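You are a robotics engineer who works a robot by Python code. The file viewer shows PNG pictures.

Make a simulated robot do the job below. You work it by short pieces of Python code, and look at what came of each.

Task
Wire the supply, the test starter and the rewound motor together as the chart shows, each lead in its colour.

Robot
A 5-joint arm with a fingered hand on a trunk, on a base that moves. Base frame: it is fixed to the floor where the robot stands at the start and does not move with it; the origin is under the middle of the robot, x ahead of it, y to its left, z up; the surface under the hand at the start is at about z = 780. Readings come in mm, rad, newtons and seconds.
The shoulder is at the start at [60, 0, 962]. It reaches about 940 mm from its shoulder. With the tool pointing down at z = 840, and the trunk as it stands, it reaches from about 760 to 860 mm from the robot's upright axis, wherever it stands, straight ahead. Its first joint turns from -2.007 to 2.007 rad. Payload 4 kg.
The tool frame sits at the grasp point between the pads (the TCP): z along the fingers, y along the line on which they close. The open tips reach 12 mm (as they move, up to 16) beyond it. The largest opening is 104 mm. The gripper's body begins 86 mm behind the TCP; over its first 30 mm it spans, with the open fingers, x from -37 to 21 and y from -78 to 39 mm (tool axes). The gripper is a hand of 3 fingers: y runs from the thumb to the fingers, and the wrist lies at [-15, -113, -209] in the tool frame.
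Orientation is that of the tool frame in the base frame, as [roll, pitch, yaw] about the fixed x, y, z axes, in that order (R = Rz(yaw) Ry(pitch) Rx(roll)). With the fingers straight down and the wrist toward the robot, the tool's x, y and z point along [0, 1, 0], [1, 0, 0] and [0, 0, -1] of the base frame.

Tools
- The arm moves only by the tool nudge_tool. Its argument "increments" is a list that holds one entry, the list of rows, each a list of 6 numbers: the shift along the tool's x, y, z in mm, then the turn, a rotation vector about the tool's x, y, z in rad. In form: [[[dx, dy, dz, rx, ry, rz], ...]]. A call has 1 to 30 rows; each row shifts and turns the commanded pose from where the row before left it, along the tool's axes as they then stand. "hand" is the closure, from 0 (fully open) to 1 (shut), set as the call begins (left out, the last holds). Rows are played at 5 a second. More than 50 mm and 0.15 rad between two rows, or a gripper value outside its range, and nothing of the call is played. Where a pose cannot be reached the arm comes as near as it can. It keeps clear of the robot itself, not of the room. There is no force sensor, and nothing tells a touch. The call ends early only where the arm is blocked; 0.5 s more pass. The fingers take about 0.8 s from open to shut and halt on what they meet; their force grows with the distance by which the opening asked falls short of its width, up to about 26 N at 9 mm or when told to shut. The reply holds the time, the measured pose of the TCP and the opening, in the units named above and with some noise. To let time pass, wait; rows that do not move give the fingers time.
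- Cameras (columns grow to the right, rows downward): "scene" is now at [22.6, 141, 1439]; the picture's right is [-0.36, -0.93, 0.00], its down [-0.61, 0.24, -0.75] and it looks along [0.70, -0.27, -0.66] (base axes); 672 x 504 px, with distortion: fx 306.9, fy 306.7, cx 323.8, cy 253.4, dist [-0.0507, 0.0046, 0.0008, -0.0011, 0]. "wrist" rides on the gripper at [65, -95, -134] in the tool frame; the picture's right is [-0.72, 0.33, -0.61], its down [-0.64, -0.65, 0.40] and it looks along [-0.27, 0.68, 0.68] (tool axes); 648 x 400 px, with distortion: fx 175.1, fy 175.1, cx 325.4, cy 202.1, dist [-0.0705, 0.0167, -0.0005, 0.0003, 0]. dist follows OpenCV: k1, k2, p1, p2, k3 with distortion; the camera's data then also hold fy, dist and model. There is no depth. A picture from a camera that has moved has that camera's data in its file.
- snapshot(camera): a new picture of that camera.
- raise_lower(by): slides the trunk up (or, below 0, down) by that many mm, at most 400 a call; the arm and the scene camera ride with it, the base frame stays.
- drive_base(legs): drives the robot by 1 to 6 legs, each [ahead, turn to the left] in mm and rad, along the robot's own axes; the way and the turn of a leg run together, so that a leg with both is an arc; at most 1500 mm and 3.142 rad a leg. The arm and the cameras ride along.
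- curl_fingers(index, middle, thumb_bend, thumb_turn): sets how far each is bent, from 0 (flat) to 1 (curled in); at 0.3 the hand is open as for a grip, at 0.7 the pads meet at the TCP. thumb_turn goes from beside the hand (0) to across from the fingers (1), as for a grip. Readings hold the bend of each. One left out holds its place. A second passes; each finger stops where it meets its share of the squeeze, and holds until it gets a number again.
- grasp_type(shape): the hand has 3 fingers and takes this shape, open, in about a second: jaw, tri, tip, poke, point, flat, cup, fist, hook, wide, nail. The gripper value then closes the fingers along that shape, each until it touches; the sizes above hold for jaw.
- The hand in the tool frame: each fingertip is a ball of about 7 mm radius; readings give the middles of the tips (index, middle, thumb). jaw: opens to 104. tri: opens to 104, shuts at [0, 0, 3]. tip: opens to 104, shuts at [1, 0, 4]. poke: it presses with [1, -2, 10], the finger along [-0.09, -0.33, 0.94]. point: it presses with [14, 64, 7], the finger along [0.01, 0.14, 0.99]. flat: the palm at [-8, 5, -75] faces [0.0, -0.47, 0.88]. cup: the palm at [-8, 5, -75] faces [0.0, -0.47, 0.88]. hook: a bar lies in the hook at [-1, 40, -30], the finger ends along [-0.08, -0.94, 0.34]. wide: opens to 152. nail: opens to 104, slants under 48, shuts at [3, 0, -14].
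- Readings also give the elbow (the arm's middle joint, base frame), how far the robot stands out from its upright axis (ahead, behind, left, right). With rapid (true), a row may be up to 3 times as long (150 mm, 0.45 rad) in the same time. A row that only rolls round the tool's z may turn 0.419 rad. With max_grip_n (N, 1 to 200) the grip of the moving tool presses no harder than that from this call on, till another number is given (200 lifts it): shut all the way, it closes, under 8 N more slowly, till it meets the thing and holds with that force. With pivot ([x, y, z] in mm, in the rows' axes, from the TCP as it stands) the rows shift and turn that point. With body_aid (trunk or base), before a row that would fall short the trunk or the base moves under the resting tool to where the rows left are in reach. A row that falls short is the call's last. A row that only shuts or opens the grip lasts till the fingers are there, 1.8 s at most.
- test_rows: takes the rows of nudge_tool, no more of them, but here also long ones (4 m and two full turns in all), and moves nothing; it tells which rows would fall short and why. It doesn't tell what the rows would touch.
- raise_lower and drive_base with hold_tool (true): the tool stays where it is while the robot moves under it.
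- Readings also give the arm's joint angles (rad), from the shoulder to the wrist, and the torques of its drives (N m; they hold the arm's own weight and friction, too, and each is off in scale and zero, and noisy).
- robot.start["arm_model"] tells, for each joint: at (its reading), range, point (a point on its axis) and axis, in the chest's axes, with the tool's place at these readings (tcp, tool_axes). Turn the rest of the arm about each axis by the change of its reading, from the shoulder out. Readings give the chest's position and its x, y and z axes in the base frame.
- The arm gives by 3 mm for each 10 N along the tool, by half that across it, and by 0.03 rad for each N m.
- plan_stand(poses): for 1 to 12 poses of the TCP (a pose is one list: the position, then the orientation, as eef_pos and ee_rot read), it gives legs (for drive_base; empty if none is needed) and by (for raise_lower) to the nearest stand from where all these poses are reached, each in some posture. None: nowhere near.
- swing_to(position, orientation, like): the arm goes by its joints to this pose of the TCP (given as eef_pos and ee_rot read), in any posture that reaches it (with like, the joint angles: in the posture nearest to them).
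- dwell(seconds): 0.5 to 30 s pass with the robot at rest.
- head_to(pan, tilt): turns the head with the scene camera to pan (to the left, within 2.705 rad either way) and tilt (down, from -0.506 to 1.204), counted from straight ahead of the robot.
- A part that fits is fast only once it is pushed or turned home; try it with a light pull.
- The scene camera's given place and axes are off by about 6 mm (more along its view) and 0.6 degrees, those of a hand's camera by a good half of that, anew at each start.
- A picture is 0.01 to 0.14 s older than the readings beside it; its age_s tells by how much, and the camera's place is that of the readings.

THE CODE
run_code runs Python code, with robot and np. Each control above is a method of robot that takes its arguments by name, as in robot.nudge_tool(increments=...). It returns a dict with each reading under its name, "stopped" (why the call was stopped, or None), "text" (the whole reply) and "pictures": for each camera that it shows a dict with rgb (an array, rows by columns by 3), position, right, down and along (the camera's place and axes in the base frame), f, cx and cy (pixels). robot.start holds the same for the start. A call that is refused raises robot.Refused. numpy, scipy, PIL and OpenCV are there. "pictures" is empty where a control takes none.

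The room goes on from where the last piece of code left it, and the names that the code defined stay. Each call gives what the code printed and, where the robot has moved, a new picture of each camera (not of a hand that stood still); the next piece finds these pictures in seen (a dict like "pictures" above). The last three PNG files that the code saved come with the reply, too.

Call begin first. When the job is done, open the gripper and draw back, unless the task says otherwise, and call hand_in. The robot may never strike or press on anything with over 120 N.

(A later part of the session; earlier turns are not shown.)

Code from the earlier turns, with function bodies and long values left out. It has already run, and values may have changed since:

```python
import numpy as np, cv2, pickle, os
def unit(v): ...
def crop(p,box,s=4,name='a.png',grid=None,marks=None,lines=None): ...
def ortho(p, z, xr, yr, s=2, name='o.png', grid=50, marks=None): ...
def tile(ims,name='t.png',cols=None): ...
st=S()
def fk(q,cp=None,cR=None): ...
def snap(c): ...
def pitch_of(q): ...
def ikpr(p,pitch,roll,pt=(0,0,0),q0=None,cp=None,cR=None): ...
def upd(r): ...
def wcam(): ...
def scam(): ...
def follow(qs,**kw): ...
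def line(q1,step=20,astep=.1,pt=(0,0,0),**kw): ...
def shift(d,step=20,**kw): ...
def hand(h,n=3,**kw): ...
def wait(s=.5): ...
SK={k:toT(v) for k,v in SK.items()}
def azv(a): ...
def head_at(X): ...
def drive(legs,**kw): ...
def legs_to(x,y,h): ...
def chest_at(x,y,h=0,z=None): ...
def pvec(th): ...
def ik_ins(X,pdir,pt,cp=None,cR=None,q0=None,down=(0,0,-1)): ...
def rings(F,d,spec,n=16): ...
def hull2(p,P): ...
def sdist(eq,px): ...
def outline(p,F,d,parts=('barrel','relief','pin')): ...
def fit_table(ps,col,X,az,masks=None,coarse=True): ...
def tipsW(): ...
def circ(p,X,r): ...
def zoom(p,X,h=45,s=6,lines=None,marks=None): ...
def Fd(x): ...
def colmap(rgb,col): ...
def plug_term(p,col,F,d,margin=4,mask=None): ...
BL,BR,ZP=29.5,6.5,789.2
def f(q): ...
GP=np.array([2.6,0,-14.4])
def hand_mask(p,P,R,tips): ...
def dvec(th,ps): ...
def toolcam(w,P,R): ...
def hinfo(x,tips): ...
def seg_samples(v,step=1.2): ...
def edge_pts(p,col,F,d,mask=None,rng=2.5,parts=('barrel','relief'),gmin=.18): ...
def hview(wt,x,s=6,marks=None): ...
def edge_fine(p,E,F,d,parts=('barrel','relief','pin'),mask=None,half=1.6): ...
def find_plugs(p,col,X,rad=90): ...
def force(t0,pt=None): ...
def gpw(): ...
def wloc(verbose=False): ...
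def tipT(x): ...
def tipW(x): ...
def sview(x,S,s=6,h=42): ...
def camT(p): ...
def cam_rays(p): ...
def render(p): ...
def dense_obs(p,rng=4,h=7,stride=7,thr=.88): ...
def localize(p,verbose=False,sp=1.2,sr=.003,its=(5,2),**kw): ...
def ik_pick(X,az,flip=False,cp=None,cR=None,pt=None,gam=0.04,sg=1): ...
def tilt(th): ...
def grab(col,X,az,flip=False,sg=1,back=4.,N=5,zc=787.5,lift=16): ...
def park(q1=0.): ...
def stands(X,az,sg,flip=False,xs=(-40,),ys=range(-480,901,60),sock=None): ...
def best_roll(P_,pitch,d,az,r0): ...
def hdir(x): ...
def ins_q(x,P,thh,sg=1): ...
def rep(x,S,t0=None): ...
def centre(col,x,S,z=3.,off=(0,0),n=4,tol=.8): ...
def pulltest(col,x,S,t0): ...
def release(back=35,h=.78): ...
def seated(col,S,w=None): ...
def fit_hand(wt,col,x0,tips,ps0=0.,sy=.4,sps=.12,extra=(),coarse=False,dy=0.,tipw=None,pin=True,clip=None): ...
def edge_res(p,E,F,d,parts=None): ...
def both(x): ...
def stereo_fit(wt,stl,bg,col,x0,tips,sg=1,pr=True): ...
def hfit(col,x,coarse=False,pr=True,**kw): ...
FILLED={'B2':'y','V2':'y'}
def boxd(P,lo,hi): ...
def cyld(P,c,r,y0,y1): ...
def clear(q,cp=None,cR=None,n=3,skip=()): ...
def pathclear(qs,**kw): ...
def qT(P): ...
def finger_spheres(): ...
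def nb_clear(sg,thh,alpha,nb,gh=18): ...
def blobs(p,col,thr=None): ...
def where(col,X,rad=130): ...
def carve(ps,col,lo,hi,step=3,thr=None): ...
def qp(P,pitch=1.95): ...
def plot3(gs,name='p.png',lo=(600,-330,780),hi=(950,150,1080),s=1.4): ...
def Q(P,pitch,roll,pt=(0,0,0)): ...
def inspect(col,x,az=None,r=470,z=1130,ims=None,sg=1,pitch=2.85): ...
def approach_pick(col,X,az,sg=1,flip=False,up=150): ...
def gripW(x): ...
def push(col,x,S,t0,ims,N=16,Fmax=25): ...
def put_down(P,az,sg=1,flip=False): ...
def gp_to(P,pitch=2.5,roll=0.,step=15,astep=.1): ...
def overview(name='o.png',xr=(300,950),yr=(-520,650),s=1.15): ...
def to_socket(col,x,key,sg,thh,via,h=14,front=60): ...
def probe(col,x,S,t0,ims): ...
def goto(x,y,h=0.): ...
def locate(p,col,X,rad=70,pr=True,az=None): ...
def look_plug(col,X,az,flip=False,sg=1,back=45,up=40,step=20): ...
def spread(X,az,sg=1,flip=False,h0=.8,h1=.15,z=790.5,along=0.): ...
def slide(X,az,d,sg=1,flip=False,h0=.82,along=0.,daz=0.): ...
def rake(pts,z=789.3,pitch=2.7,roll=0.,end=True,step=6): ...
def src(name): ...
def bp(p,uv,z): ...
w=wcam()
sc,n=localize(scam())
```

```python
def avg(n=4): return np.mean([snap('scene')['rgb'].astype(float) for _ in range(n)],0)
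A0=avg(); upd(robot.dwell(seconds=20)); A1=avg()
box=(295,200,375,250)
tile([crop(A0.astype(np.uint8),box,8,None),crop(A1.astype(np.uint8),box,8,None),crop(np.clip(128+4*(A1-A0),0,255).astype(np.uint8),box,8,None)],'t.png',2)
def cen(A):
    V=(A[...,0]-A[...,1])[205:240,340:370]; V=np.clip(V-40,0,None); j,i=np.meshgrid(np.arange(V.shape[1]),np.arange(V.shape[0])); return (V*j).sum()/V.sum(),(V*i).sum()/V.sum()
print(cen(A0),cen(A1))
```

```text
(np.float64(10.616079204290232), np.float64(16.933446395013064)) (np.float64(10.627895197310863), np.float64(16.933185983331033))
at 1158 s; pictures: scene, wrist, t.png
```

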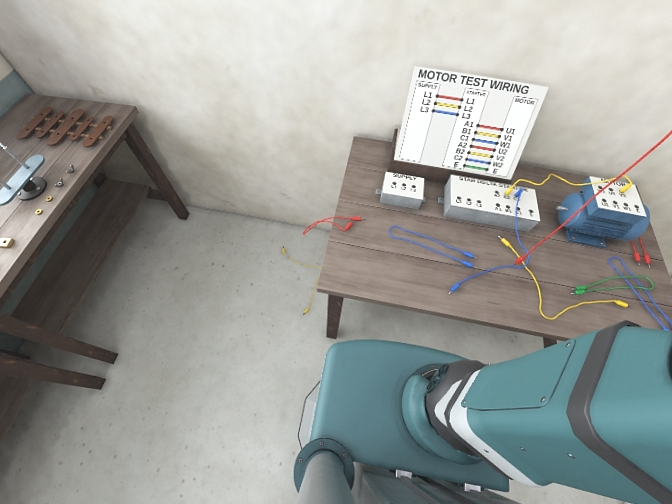

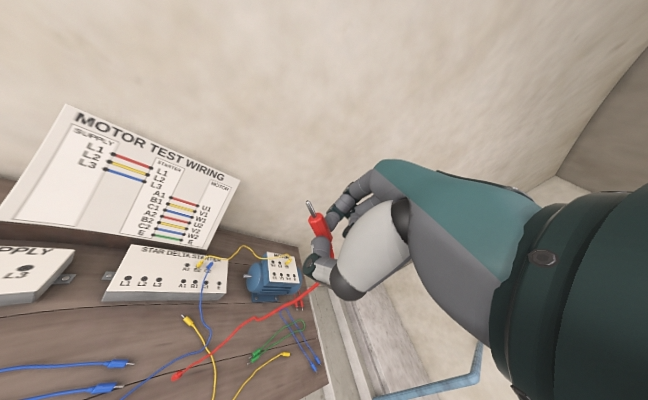

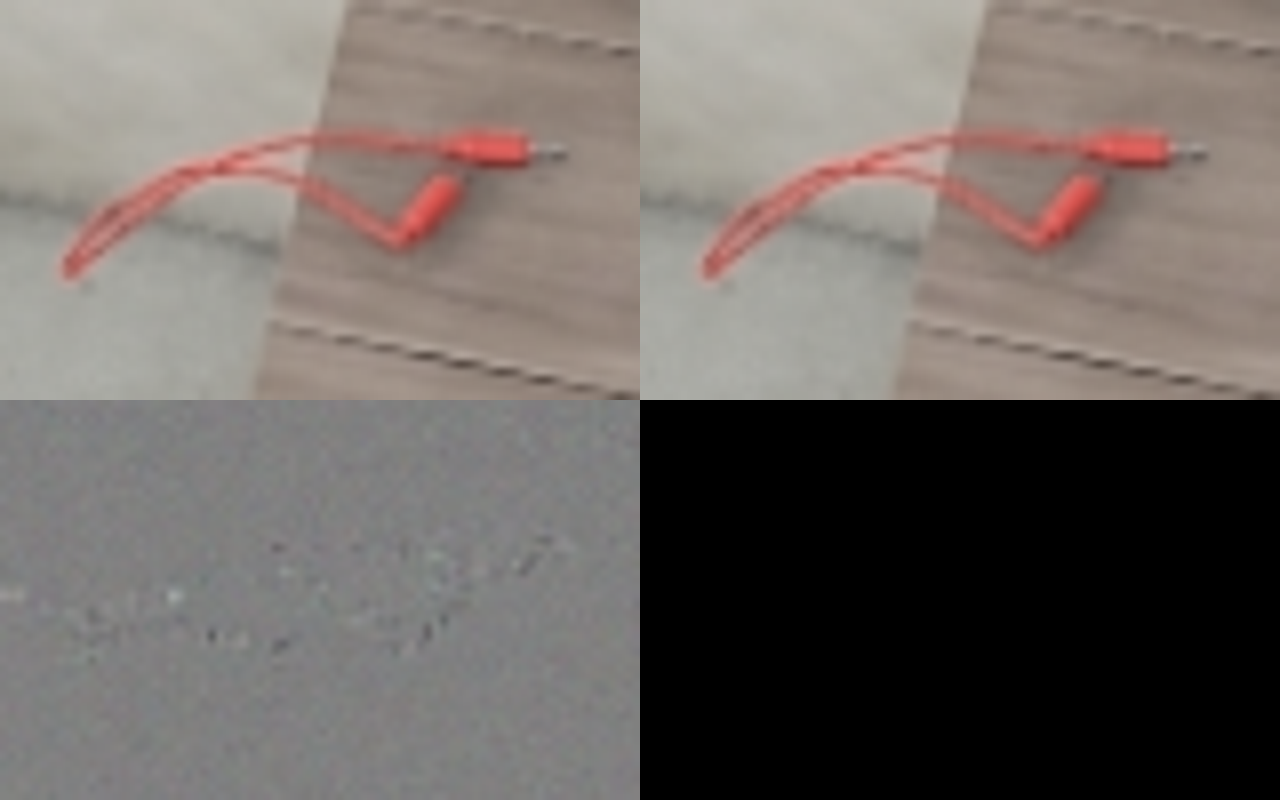

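```python
head_at([450,200,790])
Pend=np.array([455.,440,790]); aze=np.radians(72)
qe,th,e=ik_pick(Pend+[0,0,35],aze,False,sg=1); print(qe.round(2),tilt(th),e,pitch_of(qe))
A=np.array([420.,-50,790]); L=560; u=unit(np.r_[(Pend-A)[:2],0]); D=np.linalg.norm((Pend-A)[:2]); print(D)
gp_to([420,-50,1400],2.2,0,15,.1); wait(6)
qs=[]
for h in np.arange(570,59,-15.):
    d=D*np.sqrt(max(0,1-(h/(L+12))**2))**1.35; P=A+u*d+[0,0,h]; t=1-h/570
    q,e=ikpr(P,2.2+(pitch_of(qe)-2.2)*t,qe[4]*t,pt=GP); assert e<1,(h,q,e); qs.append(q)
n1=14
for q in qs[:1]: line(q,15)
path=[]
def dense(qs,step=12):
    out=[]
    for a,b in zip(qs[:-1],qs[1:]):
        n=int(np.ceil(np.linalg.norm(fk(a)[0]-fk(b)[0])/step)); out+=[a+(b-a)*(i+1)/n for i in range(n)]
    return out
follow(dense(qs[:n1+1])); wait(); s1=scam(); print(st.w)
follow(dense(qs[n1:])); wait(); s2=scam(); print(st.w)
tile([zoom(s,np.array([450,200,850.]),130,2.6) for s in (s1,s2)],'t.png')
```

```text
[-0.09  1.07  2.23 -0.92  0.54] 21.074624657764293 0.00018610890418548204 2.375324262232973
491.248409666637
6.4
6.4
at 1190 s; pictures: scene, wrist, t.png
```

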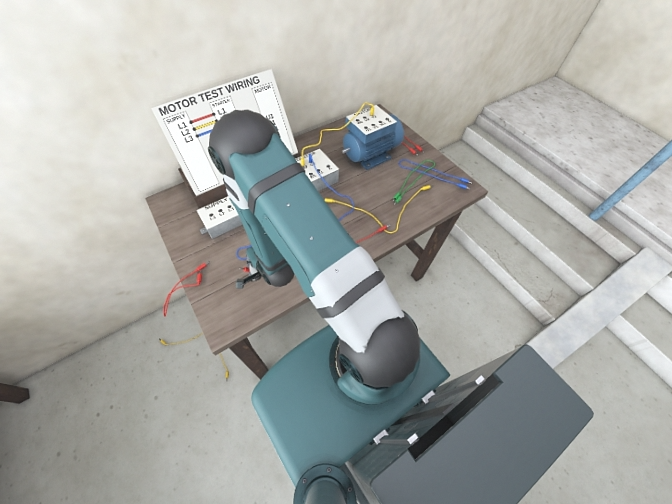

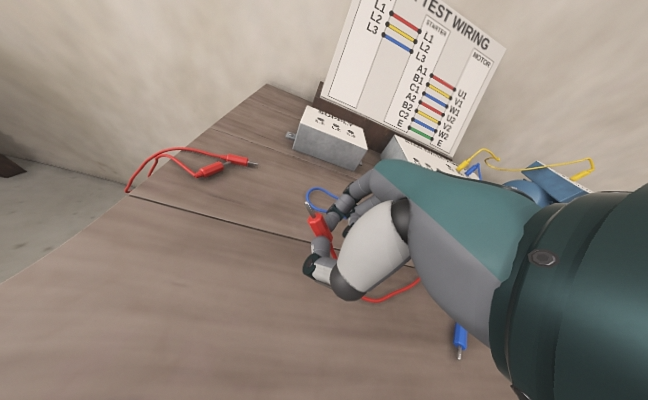

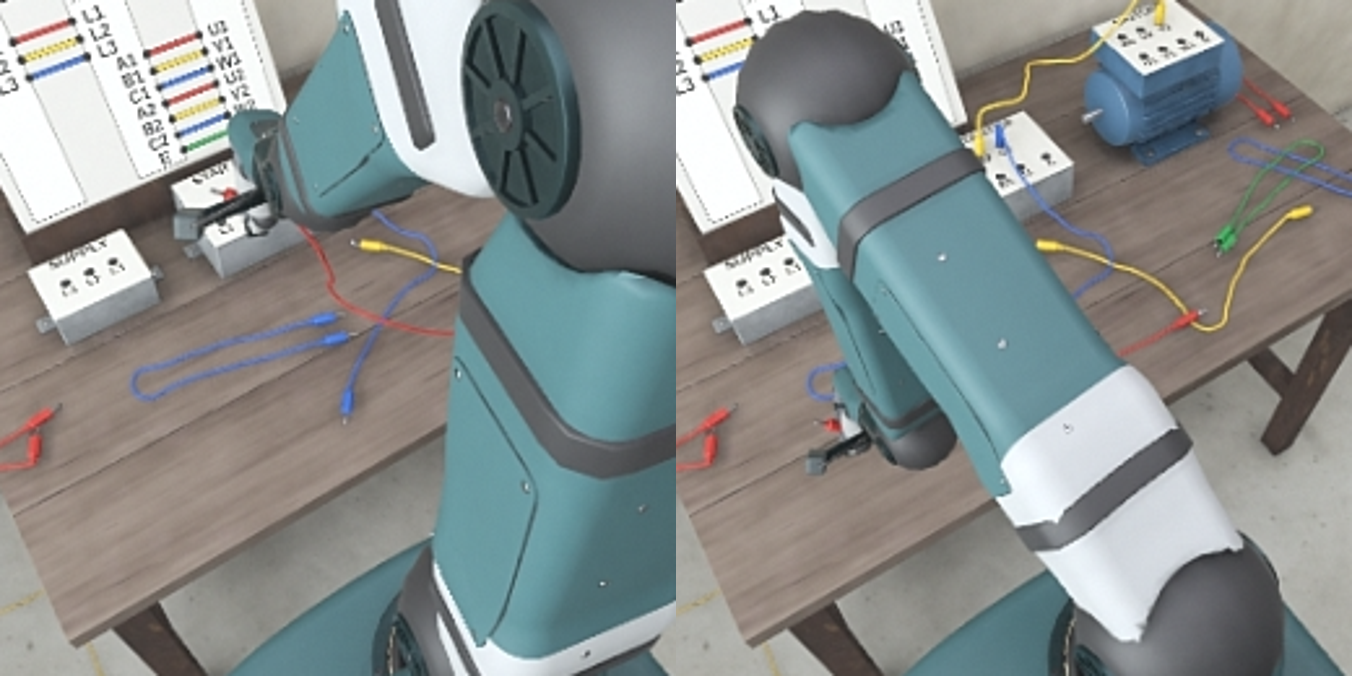

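```python
hand(1.0,2,max_grip_n=5); Pend=np.array([455.,455,790])
ims=[]
for h in (35,22,12):
    q,th,e=ik_pick(Pend+[0,0,h],aze,False,sg=1); line(q,5); wait(); w=wcam(); ims.append(crop(w,(272,185,356,269),5,None)); print(h,st.w)
t0=st.tau.copy()
for h in (6,2):
    q,th,e=ik_pick(Pend+[0,0,h],aze,False,sg=1); line(q,3); wait(); w=wcam(); ims.append(crop(w,(272,185,356,269),5,None)); print(h,st.w,force(t0).round(1))
hand(.76,5); w=wcam(); ims.append(crop(w,(272,185,356,269),5,None)); shift([0,0,45],8); st.ps=None
tile(ims,'t.png',3)
X,az,w=look_plug('r',Pend,aze,False,1)
```

```text
35 7.0
22 7.0
12 7.8
6 7.8 [-0.3 -0.   0.6]
2 7.6 [ 0.1  0.1 -0.1]
plug [453.6 461.7] 61.1 rms 0.044 others []
at 1204 s; pictures: scene, wrist, t.png
```

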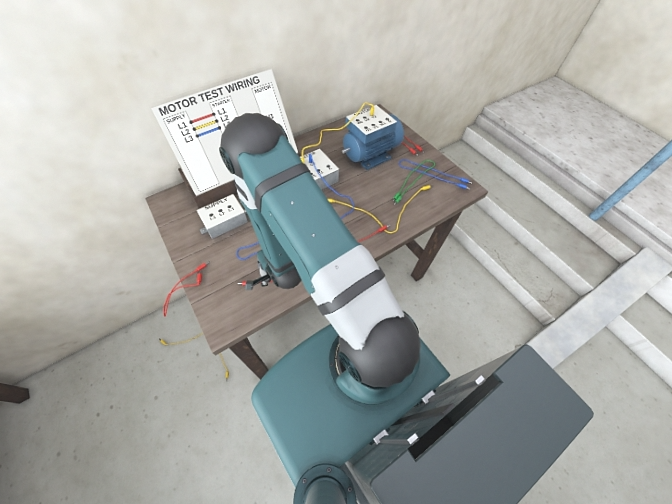

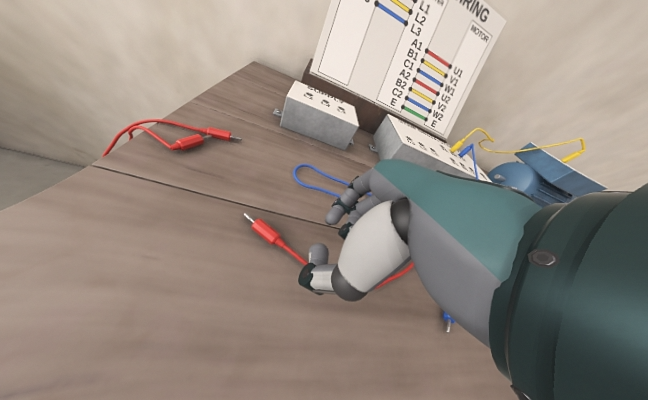

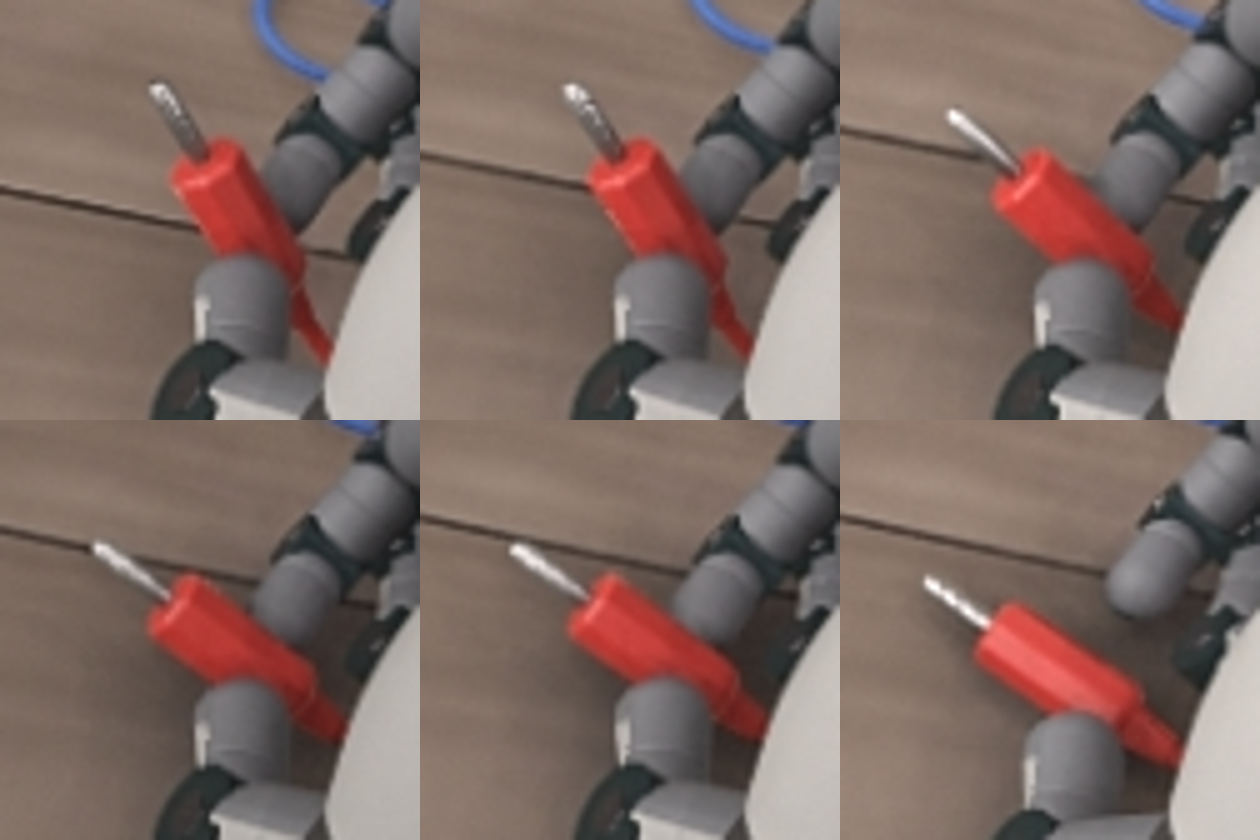

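```python
R2a=(X.copy(),az)
shift([0,0,60],20)
X1=np.array([593.,565,ZP]); az1=np.radians(95)
q,th,e=ik_pick(X1-azv(az1)*55+[0,0,60],az1,False,sg=1); print(q.round(2),tilt(th),e); assert e<1
line(q,20); wait(); w=wloc()
Xa,aza,e=locate(w,'r',X1,20,az=np.radians(-85))
try: Xb,azb,e=locate(w,'r',np.array([555.,587,ZP]),20,az=np.radians(-25))
except Exception as ex: print(ex)
a=ortho(w,ZP,(490,680),(430,680),4,'a.png',marks=[Xa])
```

```text
[-0.2   1.06  1.72 -0.33  0.16] 5.836745884812088 0.0005866574566071957
plug [587.9 563.7] -79.8 rms 0.063 others []
plug [552.  584.9] -25.7 rms 0.044 others []
at 1208 s; pictures: scene, wrist, a.png
```

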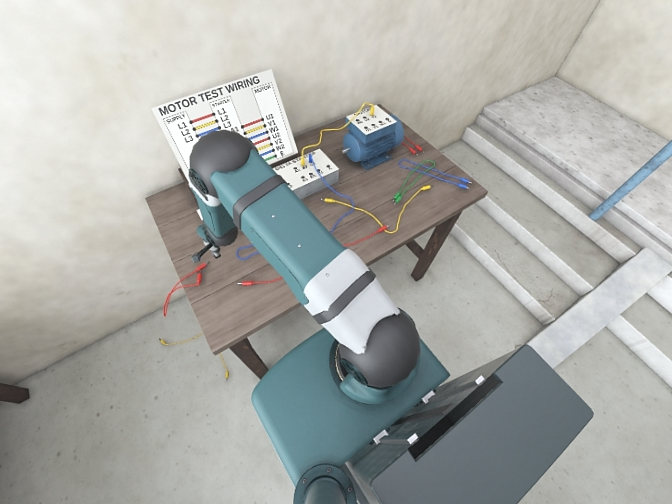

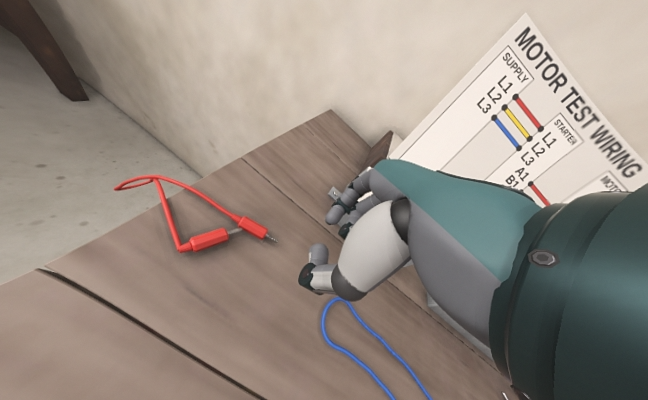

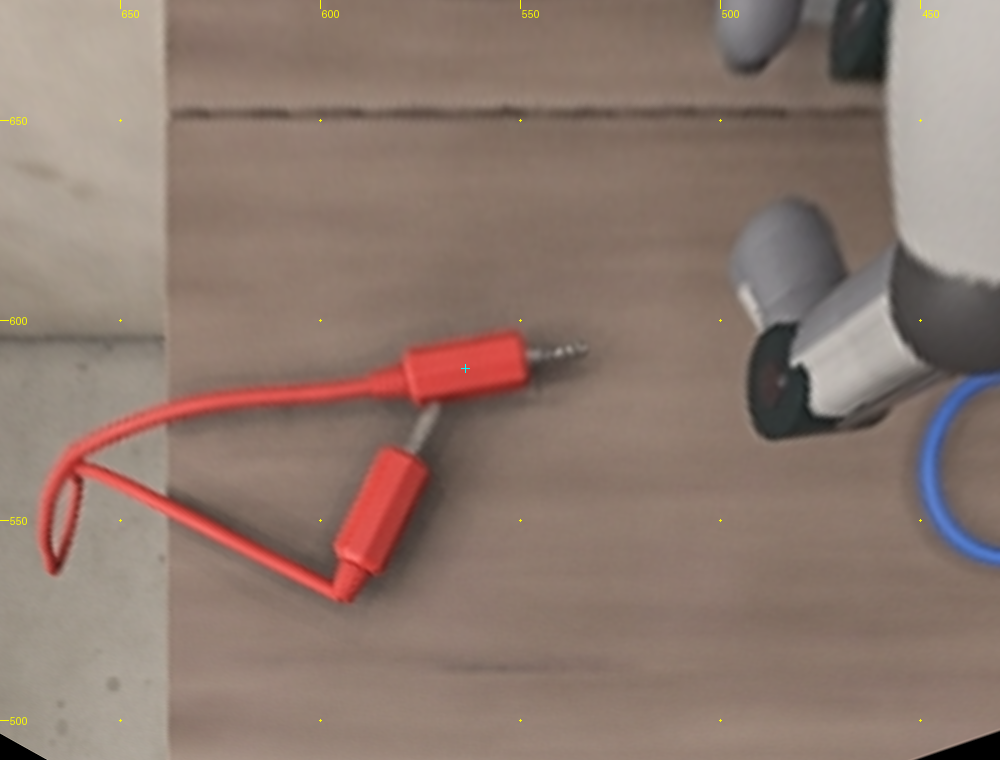

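```python
R1a=(Xa.copy(),aza); R1b=(Xb.copy(),azb)
gp_to([520,400,1000],2.5,0,25,.12); gp_to([520,360,1330],2.4,0,30,.12); upd(robot.raise_lower(by=-260)); print(st.cp,fk(st.qc)[0])
X,az=R2a
stands(X,az,1,False,xs=(-100,-40),ys=range(360,620,40),sock='A2')
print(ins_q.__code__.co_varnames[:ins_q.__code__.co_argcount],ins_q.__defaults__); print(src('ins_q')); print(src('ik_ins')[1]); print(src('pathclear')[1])
```

```text
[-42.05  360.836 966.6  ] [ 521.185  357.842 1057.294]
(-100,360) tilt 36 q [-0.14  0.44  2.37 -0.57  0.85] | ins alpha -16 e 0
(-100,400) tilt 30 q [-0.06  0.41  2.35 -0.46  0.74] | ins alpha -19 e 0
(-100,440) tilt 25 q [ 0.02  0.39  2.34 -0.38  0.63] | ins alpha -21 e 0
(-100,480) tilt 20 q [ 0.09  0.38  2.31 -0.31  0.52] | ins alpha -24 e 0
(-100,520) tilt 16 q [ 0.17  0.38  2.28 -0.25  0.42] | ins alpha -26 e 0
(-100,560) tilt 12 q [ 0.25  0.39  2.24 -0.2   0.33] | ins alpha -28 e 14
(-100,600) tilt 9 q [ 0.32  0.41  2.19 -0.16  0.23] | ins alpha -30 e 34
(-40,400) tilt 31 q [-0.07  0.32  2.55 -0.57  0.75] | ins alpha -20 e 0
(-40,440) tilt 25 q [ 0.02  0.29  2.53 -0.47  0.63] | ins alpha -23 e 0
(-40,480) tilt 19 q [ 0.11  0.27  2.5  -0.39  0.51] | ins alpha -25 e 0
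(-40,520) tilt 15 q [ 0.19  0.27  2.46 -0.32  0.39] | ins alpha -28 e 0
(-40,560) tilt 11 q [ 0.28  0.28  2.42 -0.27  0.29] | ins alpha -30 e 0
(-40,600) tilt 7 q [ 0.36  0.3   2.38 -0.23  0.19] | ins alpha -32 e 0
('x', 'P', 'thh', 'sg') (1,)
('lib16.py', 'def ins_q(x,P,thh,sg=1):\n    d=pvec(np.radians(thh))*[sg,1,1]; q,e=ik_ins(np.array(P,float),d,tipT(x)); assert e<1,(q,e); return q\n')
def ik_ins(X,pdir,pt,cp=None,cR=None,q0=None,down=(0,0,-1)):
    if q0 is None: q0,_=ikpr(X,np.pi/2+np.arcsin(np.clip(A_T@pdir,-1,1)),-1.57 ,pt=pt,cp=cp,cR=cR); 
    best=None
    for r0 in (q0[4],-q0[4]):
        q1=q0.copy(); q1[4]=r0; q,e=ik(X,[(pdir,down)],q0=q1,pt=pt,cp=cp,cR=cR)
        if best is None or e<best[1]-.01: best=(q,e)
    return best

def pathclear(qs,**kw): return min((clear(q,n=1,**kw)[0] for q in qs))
at 1216 s; pictures: scene, wrist
```

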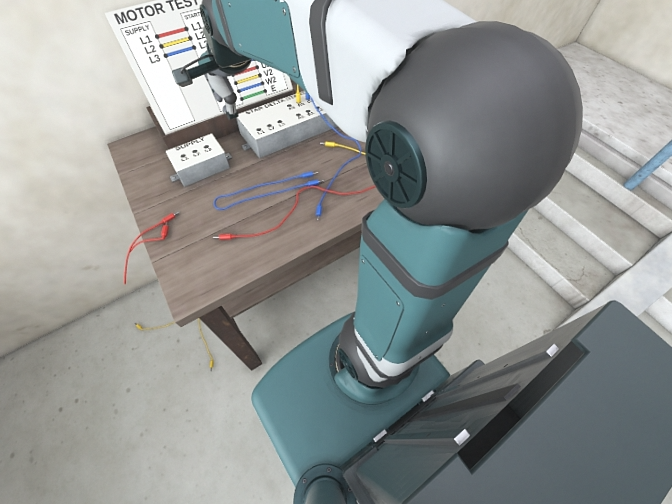

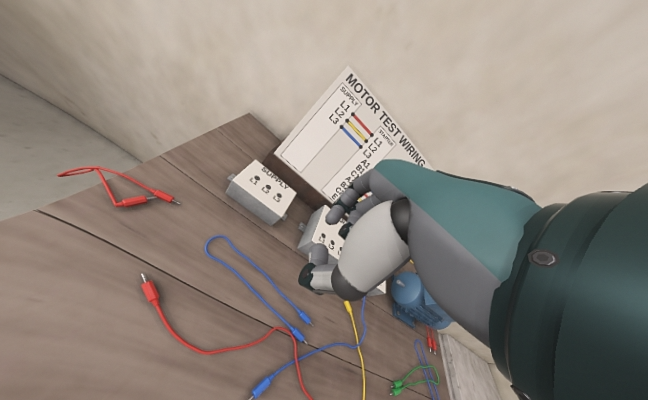

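```python
goto(-80,440,0); X,az=R2a
X,az=approach_pick('r',X,az,1,False,up=120)
xh=grab('r',X,az,False,1,back=4)
hand(1.0,2,max_grip_n=10); shift([0,0,70],12); ims=[]
xh=inspect('r',xh,np.radians(-22),r=500,z=1120,ims=ims,sg=1); tile(ims,'t.png')
```

```text
base [-75.467 441.714  -0.006]
plug [453.8 462.5] 61.3 rms 0.049 others []
tilt 24 at [ 0.2  0.1 -0.7] F [-0.4 -1.   3. ] 183
th 23.9 psi 0.0 face 17.9 off [-0.4 -0.8  1. ] tip [34.2 -3.1  0.7] 0.22 60 w 7.4
stereo th 9.2 psi -3.2 face 18.7 off [-0.2 -0.6  1.3] tip [36.8 -4.1 -7.7] res 10.2 184
 landmarks 339 186 roll -0.1
at 1245 s; pictures: scene, wrist, t.png
```

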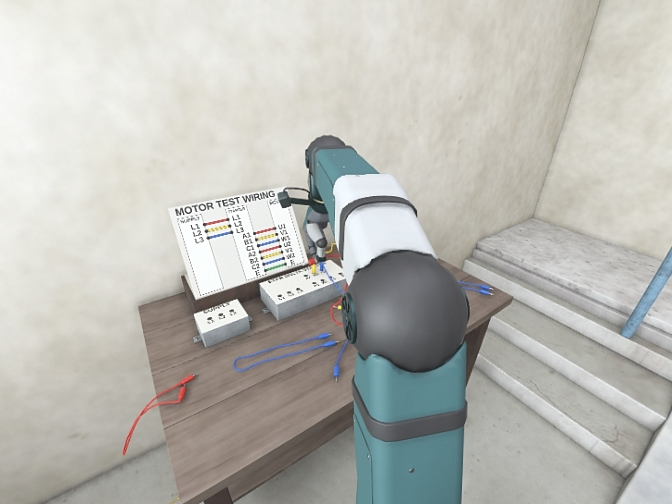

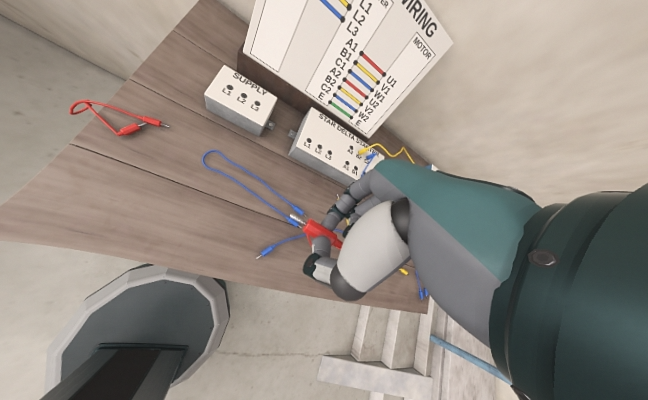

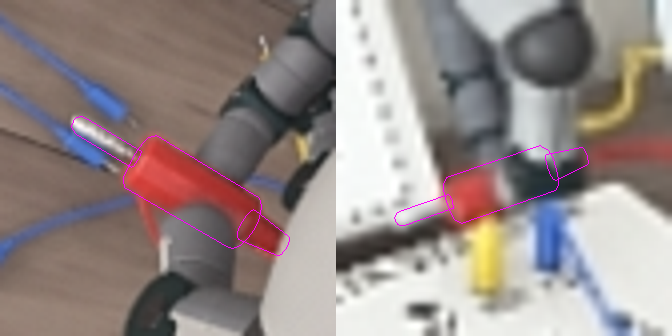

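```python
S_=SK['A2']
for thh in (10,14,18,22):
    print(thh,clear(ins_q(xh,S_+[0,0,-16],thh,1)),clear(ins_q(xh,S_+[-60,0,14],thh,1)))
xh=to_socket('r',xh,'A2',1,17,[600,130,930]); ims=[sview(xh,S_,6)]; tile(ims,'t.png')
```

```text
10 [(8, 'thenar', 'starter'), (20, 'iPIP', 'stand'), (23, 'cam', 'table')] [(41, 'thIP', 'starter'), (52, 'iDIP', 'plugB2'), (53, 'cam', 'table')]
14 [(11, 'thenar2', 'starter'), (19, 'iPIP', 'stand'), (23, 'iPIP', 'chart')] [(41, 'thIP', 'starter'), (50, 'iDIP', 'plugB2'), (63, 'cam', 'table')]
18 [(12, 'thIP', 'starter'), (18, 'iPIP', 'stand'), (21, 'thIP', 'plugB2')] [(42, 'thIP', 'starter'), (47, 'iDIP', 'plugB2'), (72, 'cam', 'table')]
22 [(12, 'iDIP', 'starter'), (18, 'iPIP', 'stand'), (19, 'thIP', 'plugB2')] [(42, 'iDIP', 'starter'), (44, 'iDIP', 'plugB2'), (75, 'iDIP', 'plugC2')]
clear (90, 'thIP', 'table')
th -2.0 psi -3.2 face 19.0 off [ 0.  -0.6  1.3] tip [ 37.7  -4.1 -14.4] 0.08 63 w 7.4
clear (42, 'iDIP', 'plugB2')
clear (22, 'thIP', 'plugB2') final [(10, 'thIP', 'starter'), (15, 'iPIP', 'stand'), (16, 'thIP', 'plugB2')]
th -2.8 psi -3.2 face 18.4 off [-0.  -0.9  0.6] tip [ 37.9  -4.1 -14.7] 0.11 62 w 7.3
 tip [ 1.2 -0.4 15.1] dir [-0.21  0.26] th -3 F None w 7.3 nl 676 fit 0.11/62
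at 1257 s; pictures: scene, wrist, t.png
```

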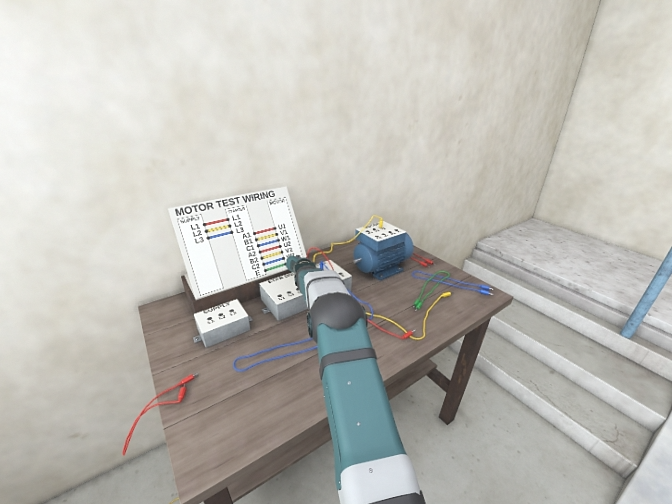

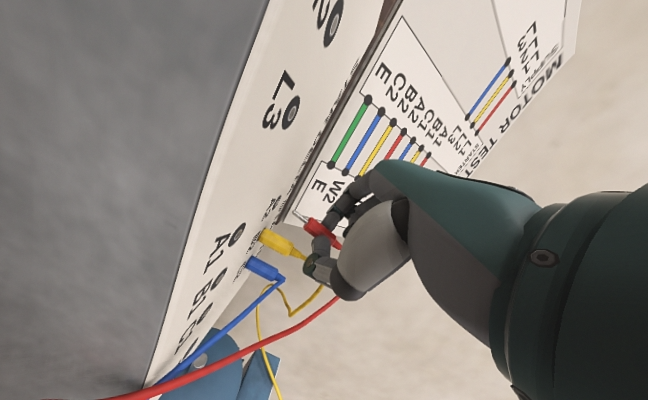

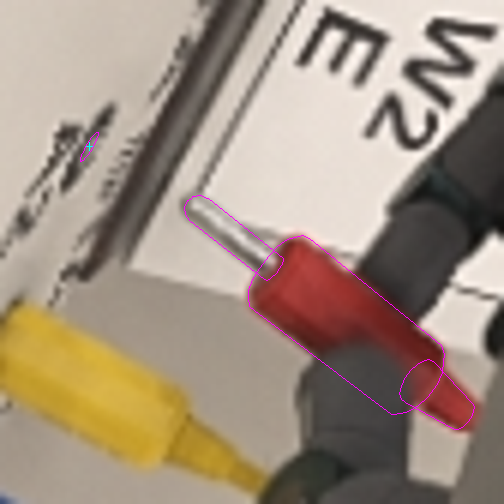

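```python
ims=[]; xh=centre('r',xh,S_,z=5); t0=st.tau.copy(); xh,inn=probe('r',xh,S_,t0,ims); print(inn); tile(ims,'t.png')
```

```text
tip [-0.8 -0.9  5.2] dir [-0.2   0.25] th -2 F None w 7.3 nl 555 fit 0.09/62
 tip [ 0.6 -0.7  5.1] dir [-0.2   0.25] th -2 F None w 7.3 nl 565 fit 0.08/62
 tip [0.2 0.5 4.8] dir [-0.2   0.25] th -2 F None w 7.3 nl 549 fit 0.09/62
 tip [ 0.8 -0.4  3. ] dir [-0.2   0.24] th -1 F [-0.8  0.4  0.2] w 7.0 nl 518 fit 0.09/63
 tip [ 1.1 -0.9  1.4] dir [-0.2   0.24] th -1 F [-0.8  0.4  0.6] w 7.0 nl 512 fit 0.10/63
 tip [ 0.6 -0.1 -0.8] dir [-0.21  0.27] th -3 F [ 1.1 -0.5 -0.2] w 7.0 nl 457 fit 0.08/65
 tip [ 0.9 -0.6 -2.4] dir [-0.21  0.26] th -2 F [ 0.2 -0.3  0.8] w 7.0 nl 422 fit 0.07/63
 tip [ 0.1 -0.1 -2.2] dir [-0.21  0.25] th -2 F [ 0.  -0.2  2.7] w 7.2 nl 432 fit 0.08/60
 tip [ 0.1 -0.1 -2.4] dir [-0.2   0.25] th -2 F [ 0.6 -0.8  5.3] w 7.1 nl 430 fit 0.07/60
False
at 1264 s; pictures: scene, wrist, t.png
```

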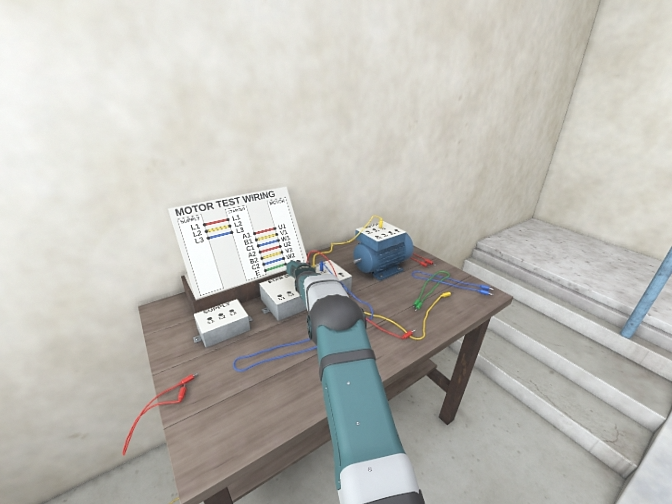

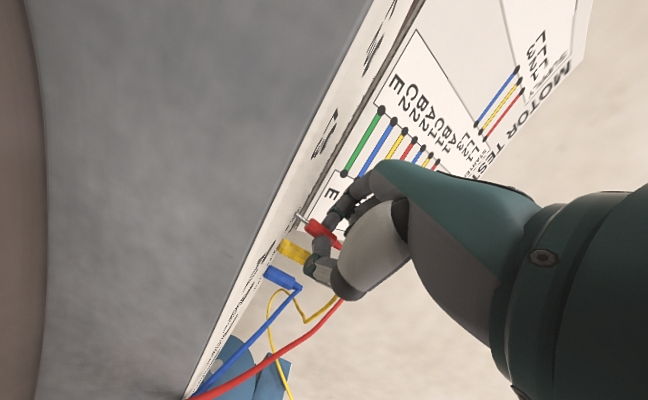

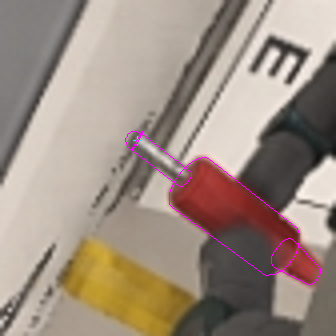

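```python
def right_up(col,x,S,t0,n=7):
    for i in range(n):
        lat=(S-gripW(x))[:2]; nl=np.linalg.norm(lat); F=force(t0)
        if nl<3: break
        lat=lat*min(.8,2.5/nl); shift([lat[0],lat[1],-.9 if F[2]<3 else (.3 if F[2]>6 else -.2)]); x=hfit(col,x,pr=False); T=rep(x,S,t0)
        if np.linalg.norm(T[:2])>3.5: print('tip slid out'); break
    return x
xh=right_up('r',xh,S_,t0); ims=[sview(xh,S_,5)]; tile(ims,'t.png')
```

```text
tip [ 0.2 -0.1 -2.8] dir [-0.17  0.19] th 3 F [ 1.1 -1.   5.2] w 7.1 nl 416 fit 0.11/57
 tip [ 0.1 -0.1 -3.7] dir [-0.13  0.12] th 7 F [ 2.6 -1.6  3.7] w 7.1 nl 396 fit 0.07/57
 tip [-1.5  0.8 -5. ] dir [-0.12  0.11] th 8 F [ 3.3 -1.8  3.2] w 7.1 nl 365 fit 0.09/57
 tip [-1.9  0.9 -5.4] dir [-0.08  0.04] th 12 F [ 2.2 -1.2  3. ] w 7.1 nl 347 fit 0.14/57
at 1266 s; pictures: scene, wrist, t.png
```

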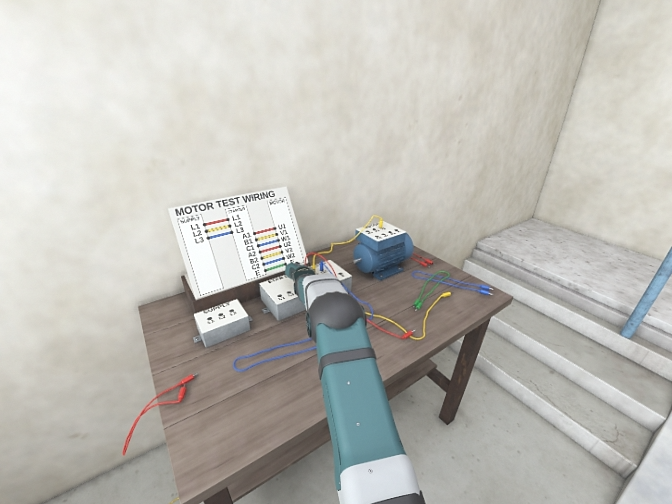

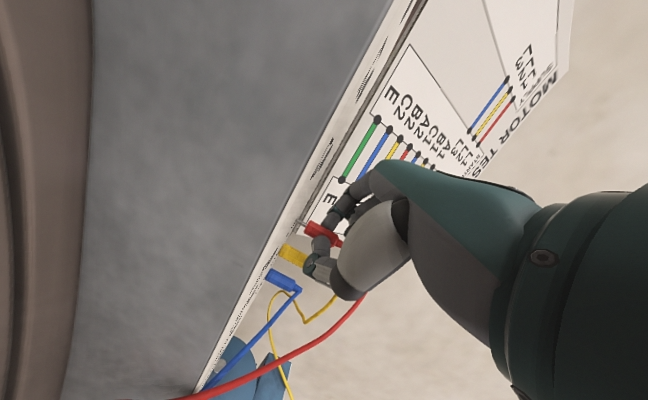

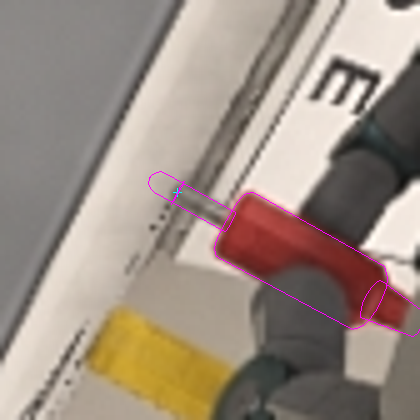

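```python
ims=[]; xh,ok=push('r',xh,S_,t0,ims); print(ok)
if ok: print('holds',pulltest('r',xh,S_,t0))
tile(ims,'t.png')
```

```text
tip [-1.1  0.4 -8.1] dir [-0.07  0.02] th 14 F [ 0.  -0.2  3.3] w 6.2 nl 319 fit 0.14/57
 tip [-2.5  1.2 -9.4] dir [-0.08  0.05] th 12 F [-0.7  0.7  6.1] w 6.1 nl 310 fit 0.14/56
 tip [ -1.8   0.7 -10.2] dir [-0.08  0.04] th 13 F [ 1.6 -0.5  6.8] w 6.1 nl 322 fit 0.12/57
 tip [ -1.4   0.5 -11.1] dir [-0.07  0.03] th 14 F [ 0.6 -0.3  8.9] w 6.0 nl 300 fit 0.09/55
 tip [ -1.8   0.7 -10.9] dir [-0.07  0.04] th 13 F [ 2.4  0.6 10.9] w 6.0 nl 309 fit 0.19/53
 tip [ -0.1  -0.2 -16.5] dir [-0.04 -0.01] th 16 F [ 0.4  0.8 12.8] w 5.8 nl 266 fit 0.08/30
 tip [  1.1  -3.8 -16.4] dir [-0.   -0.08] th 21 F [ 3.9 -2.  12.6] w 5.3 nl 241 fit 0.14/26
True
 tip [ -2.    0.6 -16. ] dir [-0.09  0.04] th 13 F [ 2.  -1.3 -2.6] w 5.3 nl 260 fit 0.08/29
holds True
at 1272 s; pictures: scene, wrist, t.png
```

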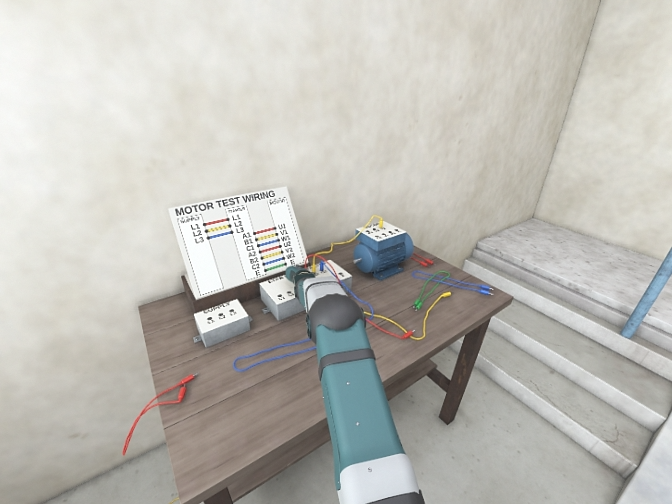

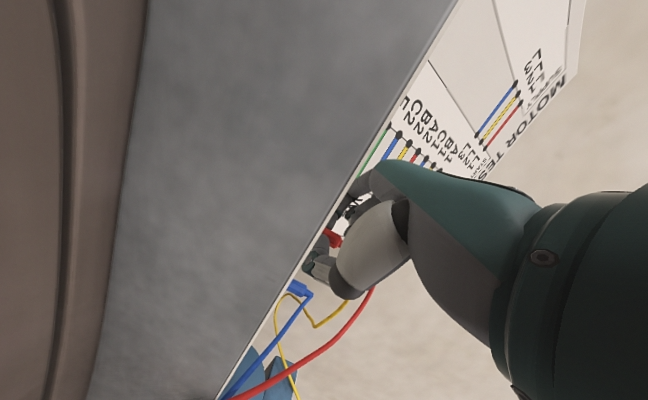

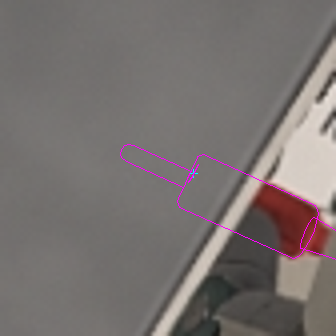

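```python
release(); st.ps=None; shift([-30,15,35],10); wait(); dz,im=seated('r',S_); print('seat',dz); FILLED['A2']='r'; shift([-70,0,60],20); wait(); w=wloc(); tile([im,zoom(w,S_+[0,-30,18],42,4)],'t.png')
gp_to([520,250,1080],2.5,0,25,.12); head_at([520,0,790]); wait()
```

```text
seat -0.33386760024552536
at 1285 s; pictures: scene, wrist, t.png
```

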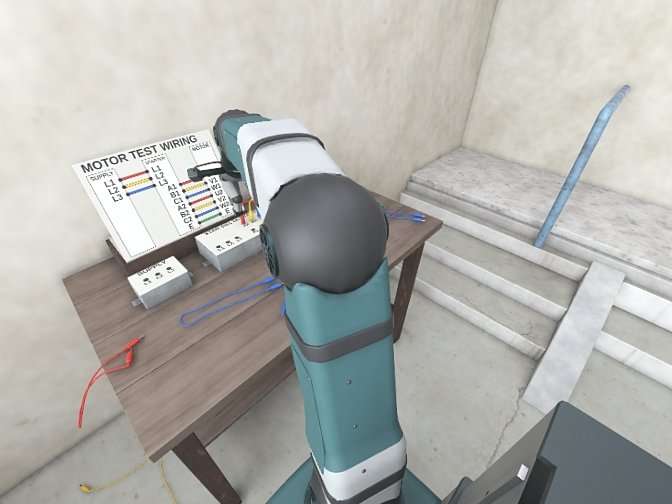

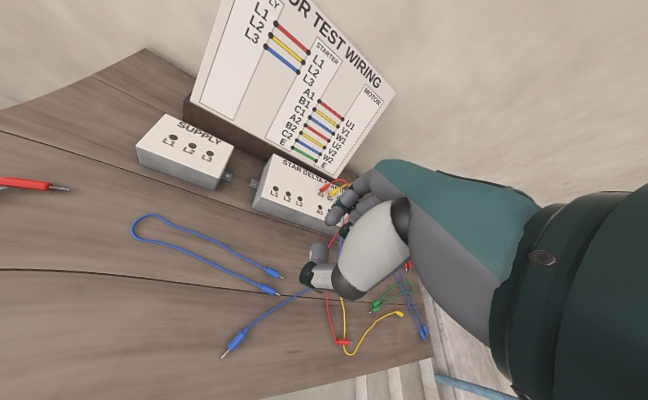

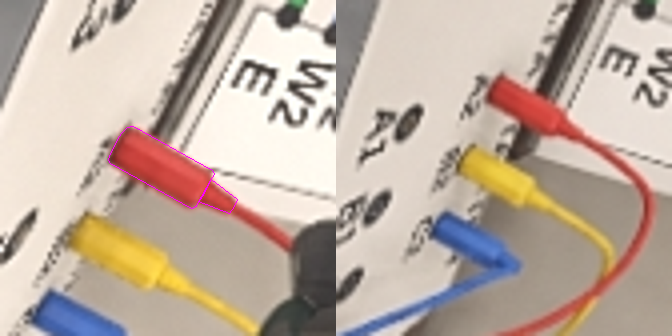

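```python
def savelib(n,*fs):
    pass
park(0.); goto(-30,-150,0); park(1.0); head_at([520,0,790]); wait(); sc=overview('o.png',(300,900),(-520,350),1.4)
```

```text
base [ -34.893 -144.885   -0.008]
at 1302 s; pictures: scene, wrist, o.png
```

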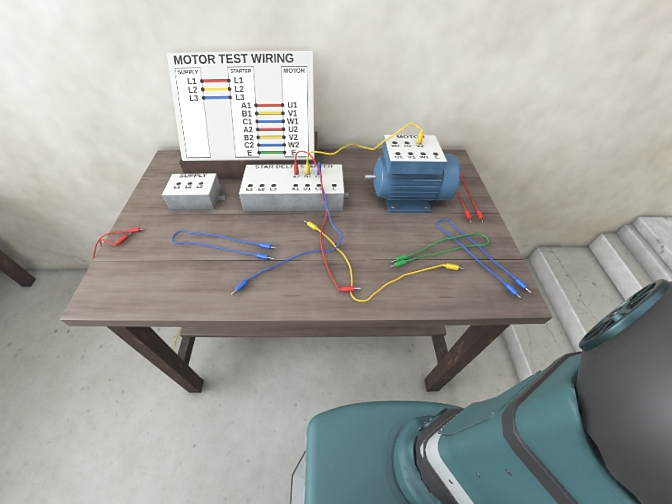

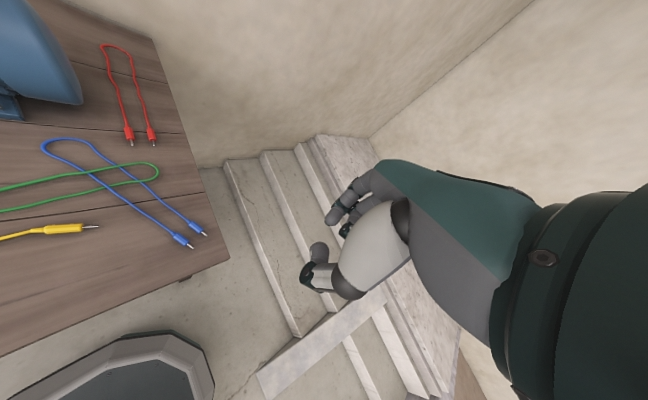

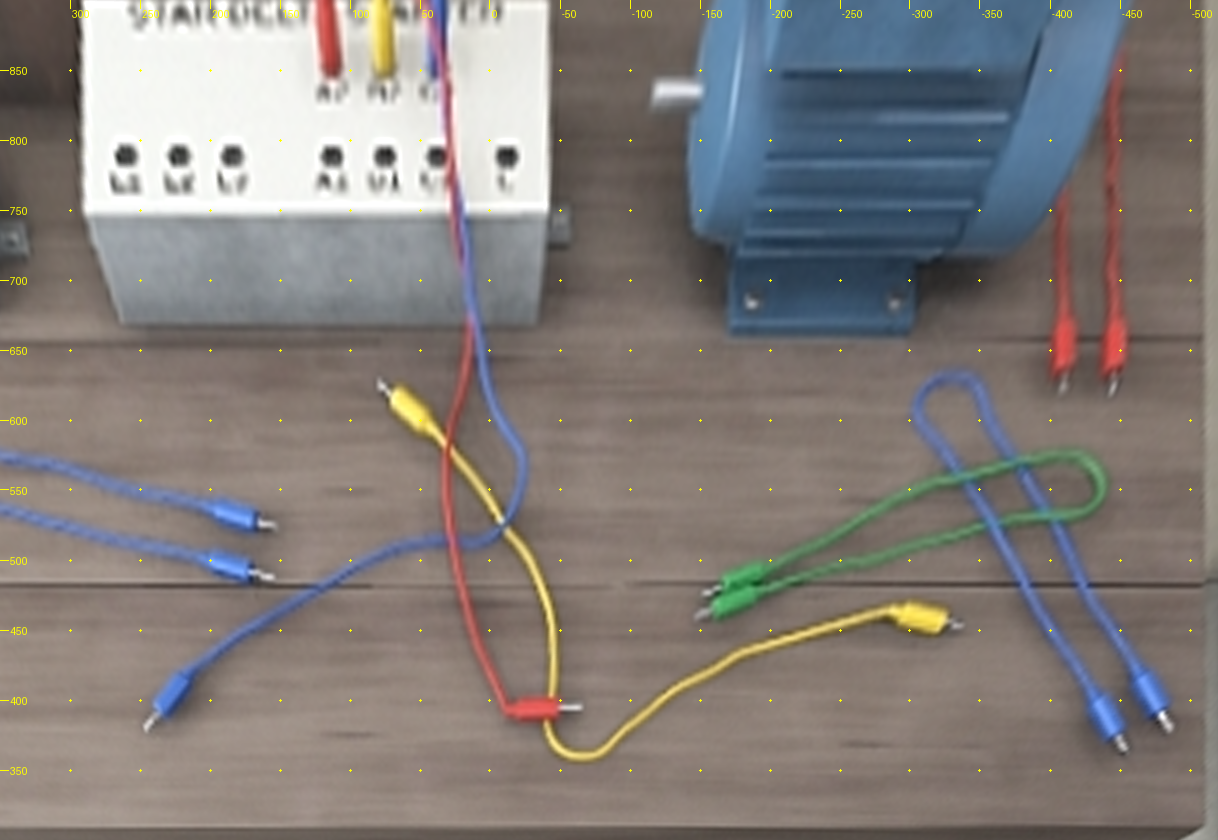

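```python
X=np.array([394.,-35,ZP]); az=np.radians(-88)
stands(X,az,1,True,xs=(-35,),ys=range(-300,-139,40),sock='U2')
park(0.); goto(-35,-215,0)
X,az=approach_pick('r',X,az,1,True,up=120)
a=ortho(st.wl,ZP,(330,480),(-110,50),5,'a.png',marks=[X])
```

```text
(-35,-300) tilt 37 q [-0.69  1.06  1.1   1.89 -2.27] | ins alpha 9 e 0
(-35,-260) tilt 32 q [-0.62  0.94  1.31  1.75 -2.38] | ins alpha 6 e 0
(-35,-220) tilt 26 q [-0.54  0.84  1.46  1.64 -2.49] | ins alpha 3 e 0
(-35,-180) tilt 20 q [-0.45  0.76  1.59  1.55 -2.61] | ins alpha -0 e 0
(-35,-140) tilt 15 q [-0.35  0.7   1.68  1.49 -2.75] | ins alpha -3 e 0
base [ -35.827 -219.645    0.01 ]
plug [391.5 -34.5] -98.7 rms 0.117 others []
at 1318 s; pictures: scene, wrist, a.png
```

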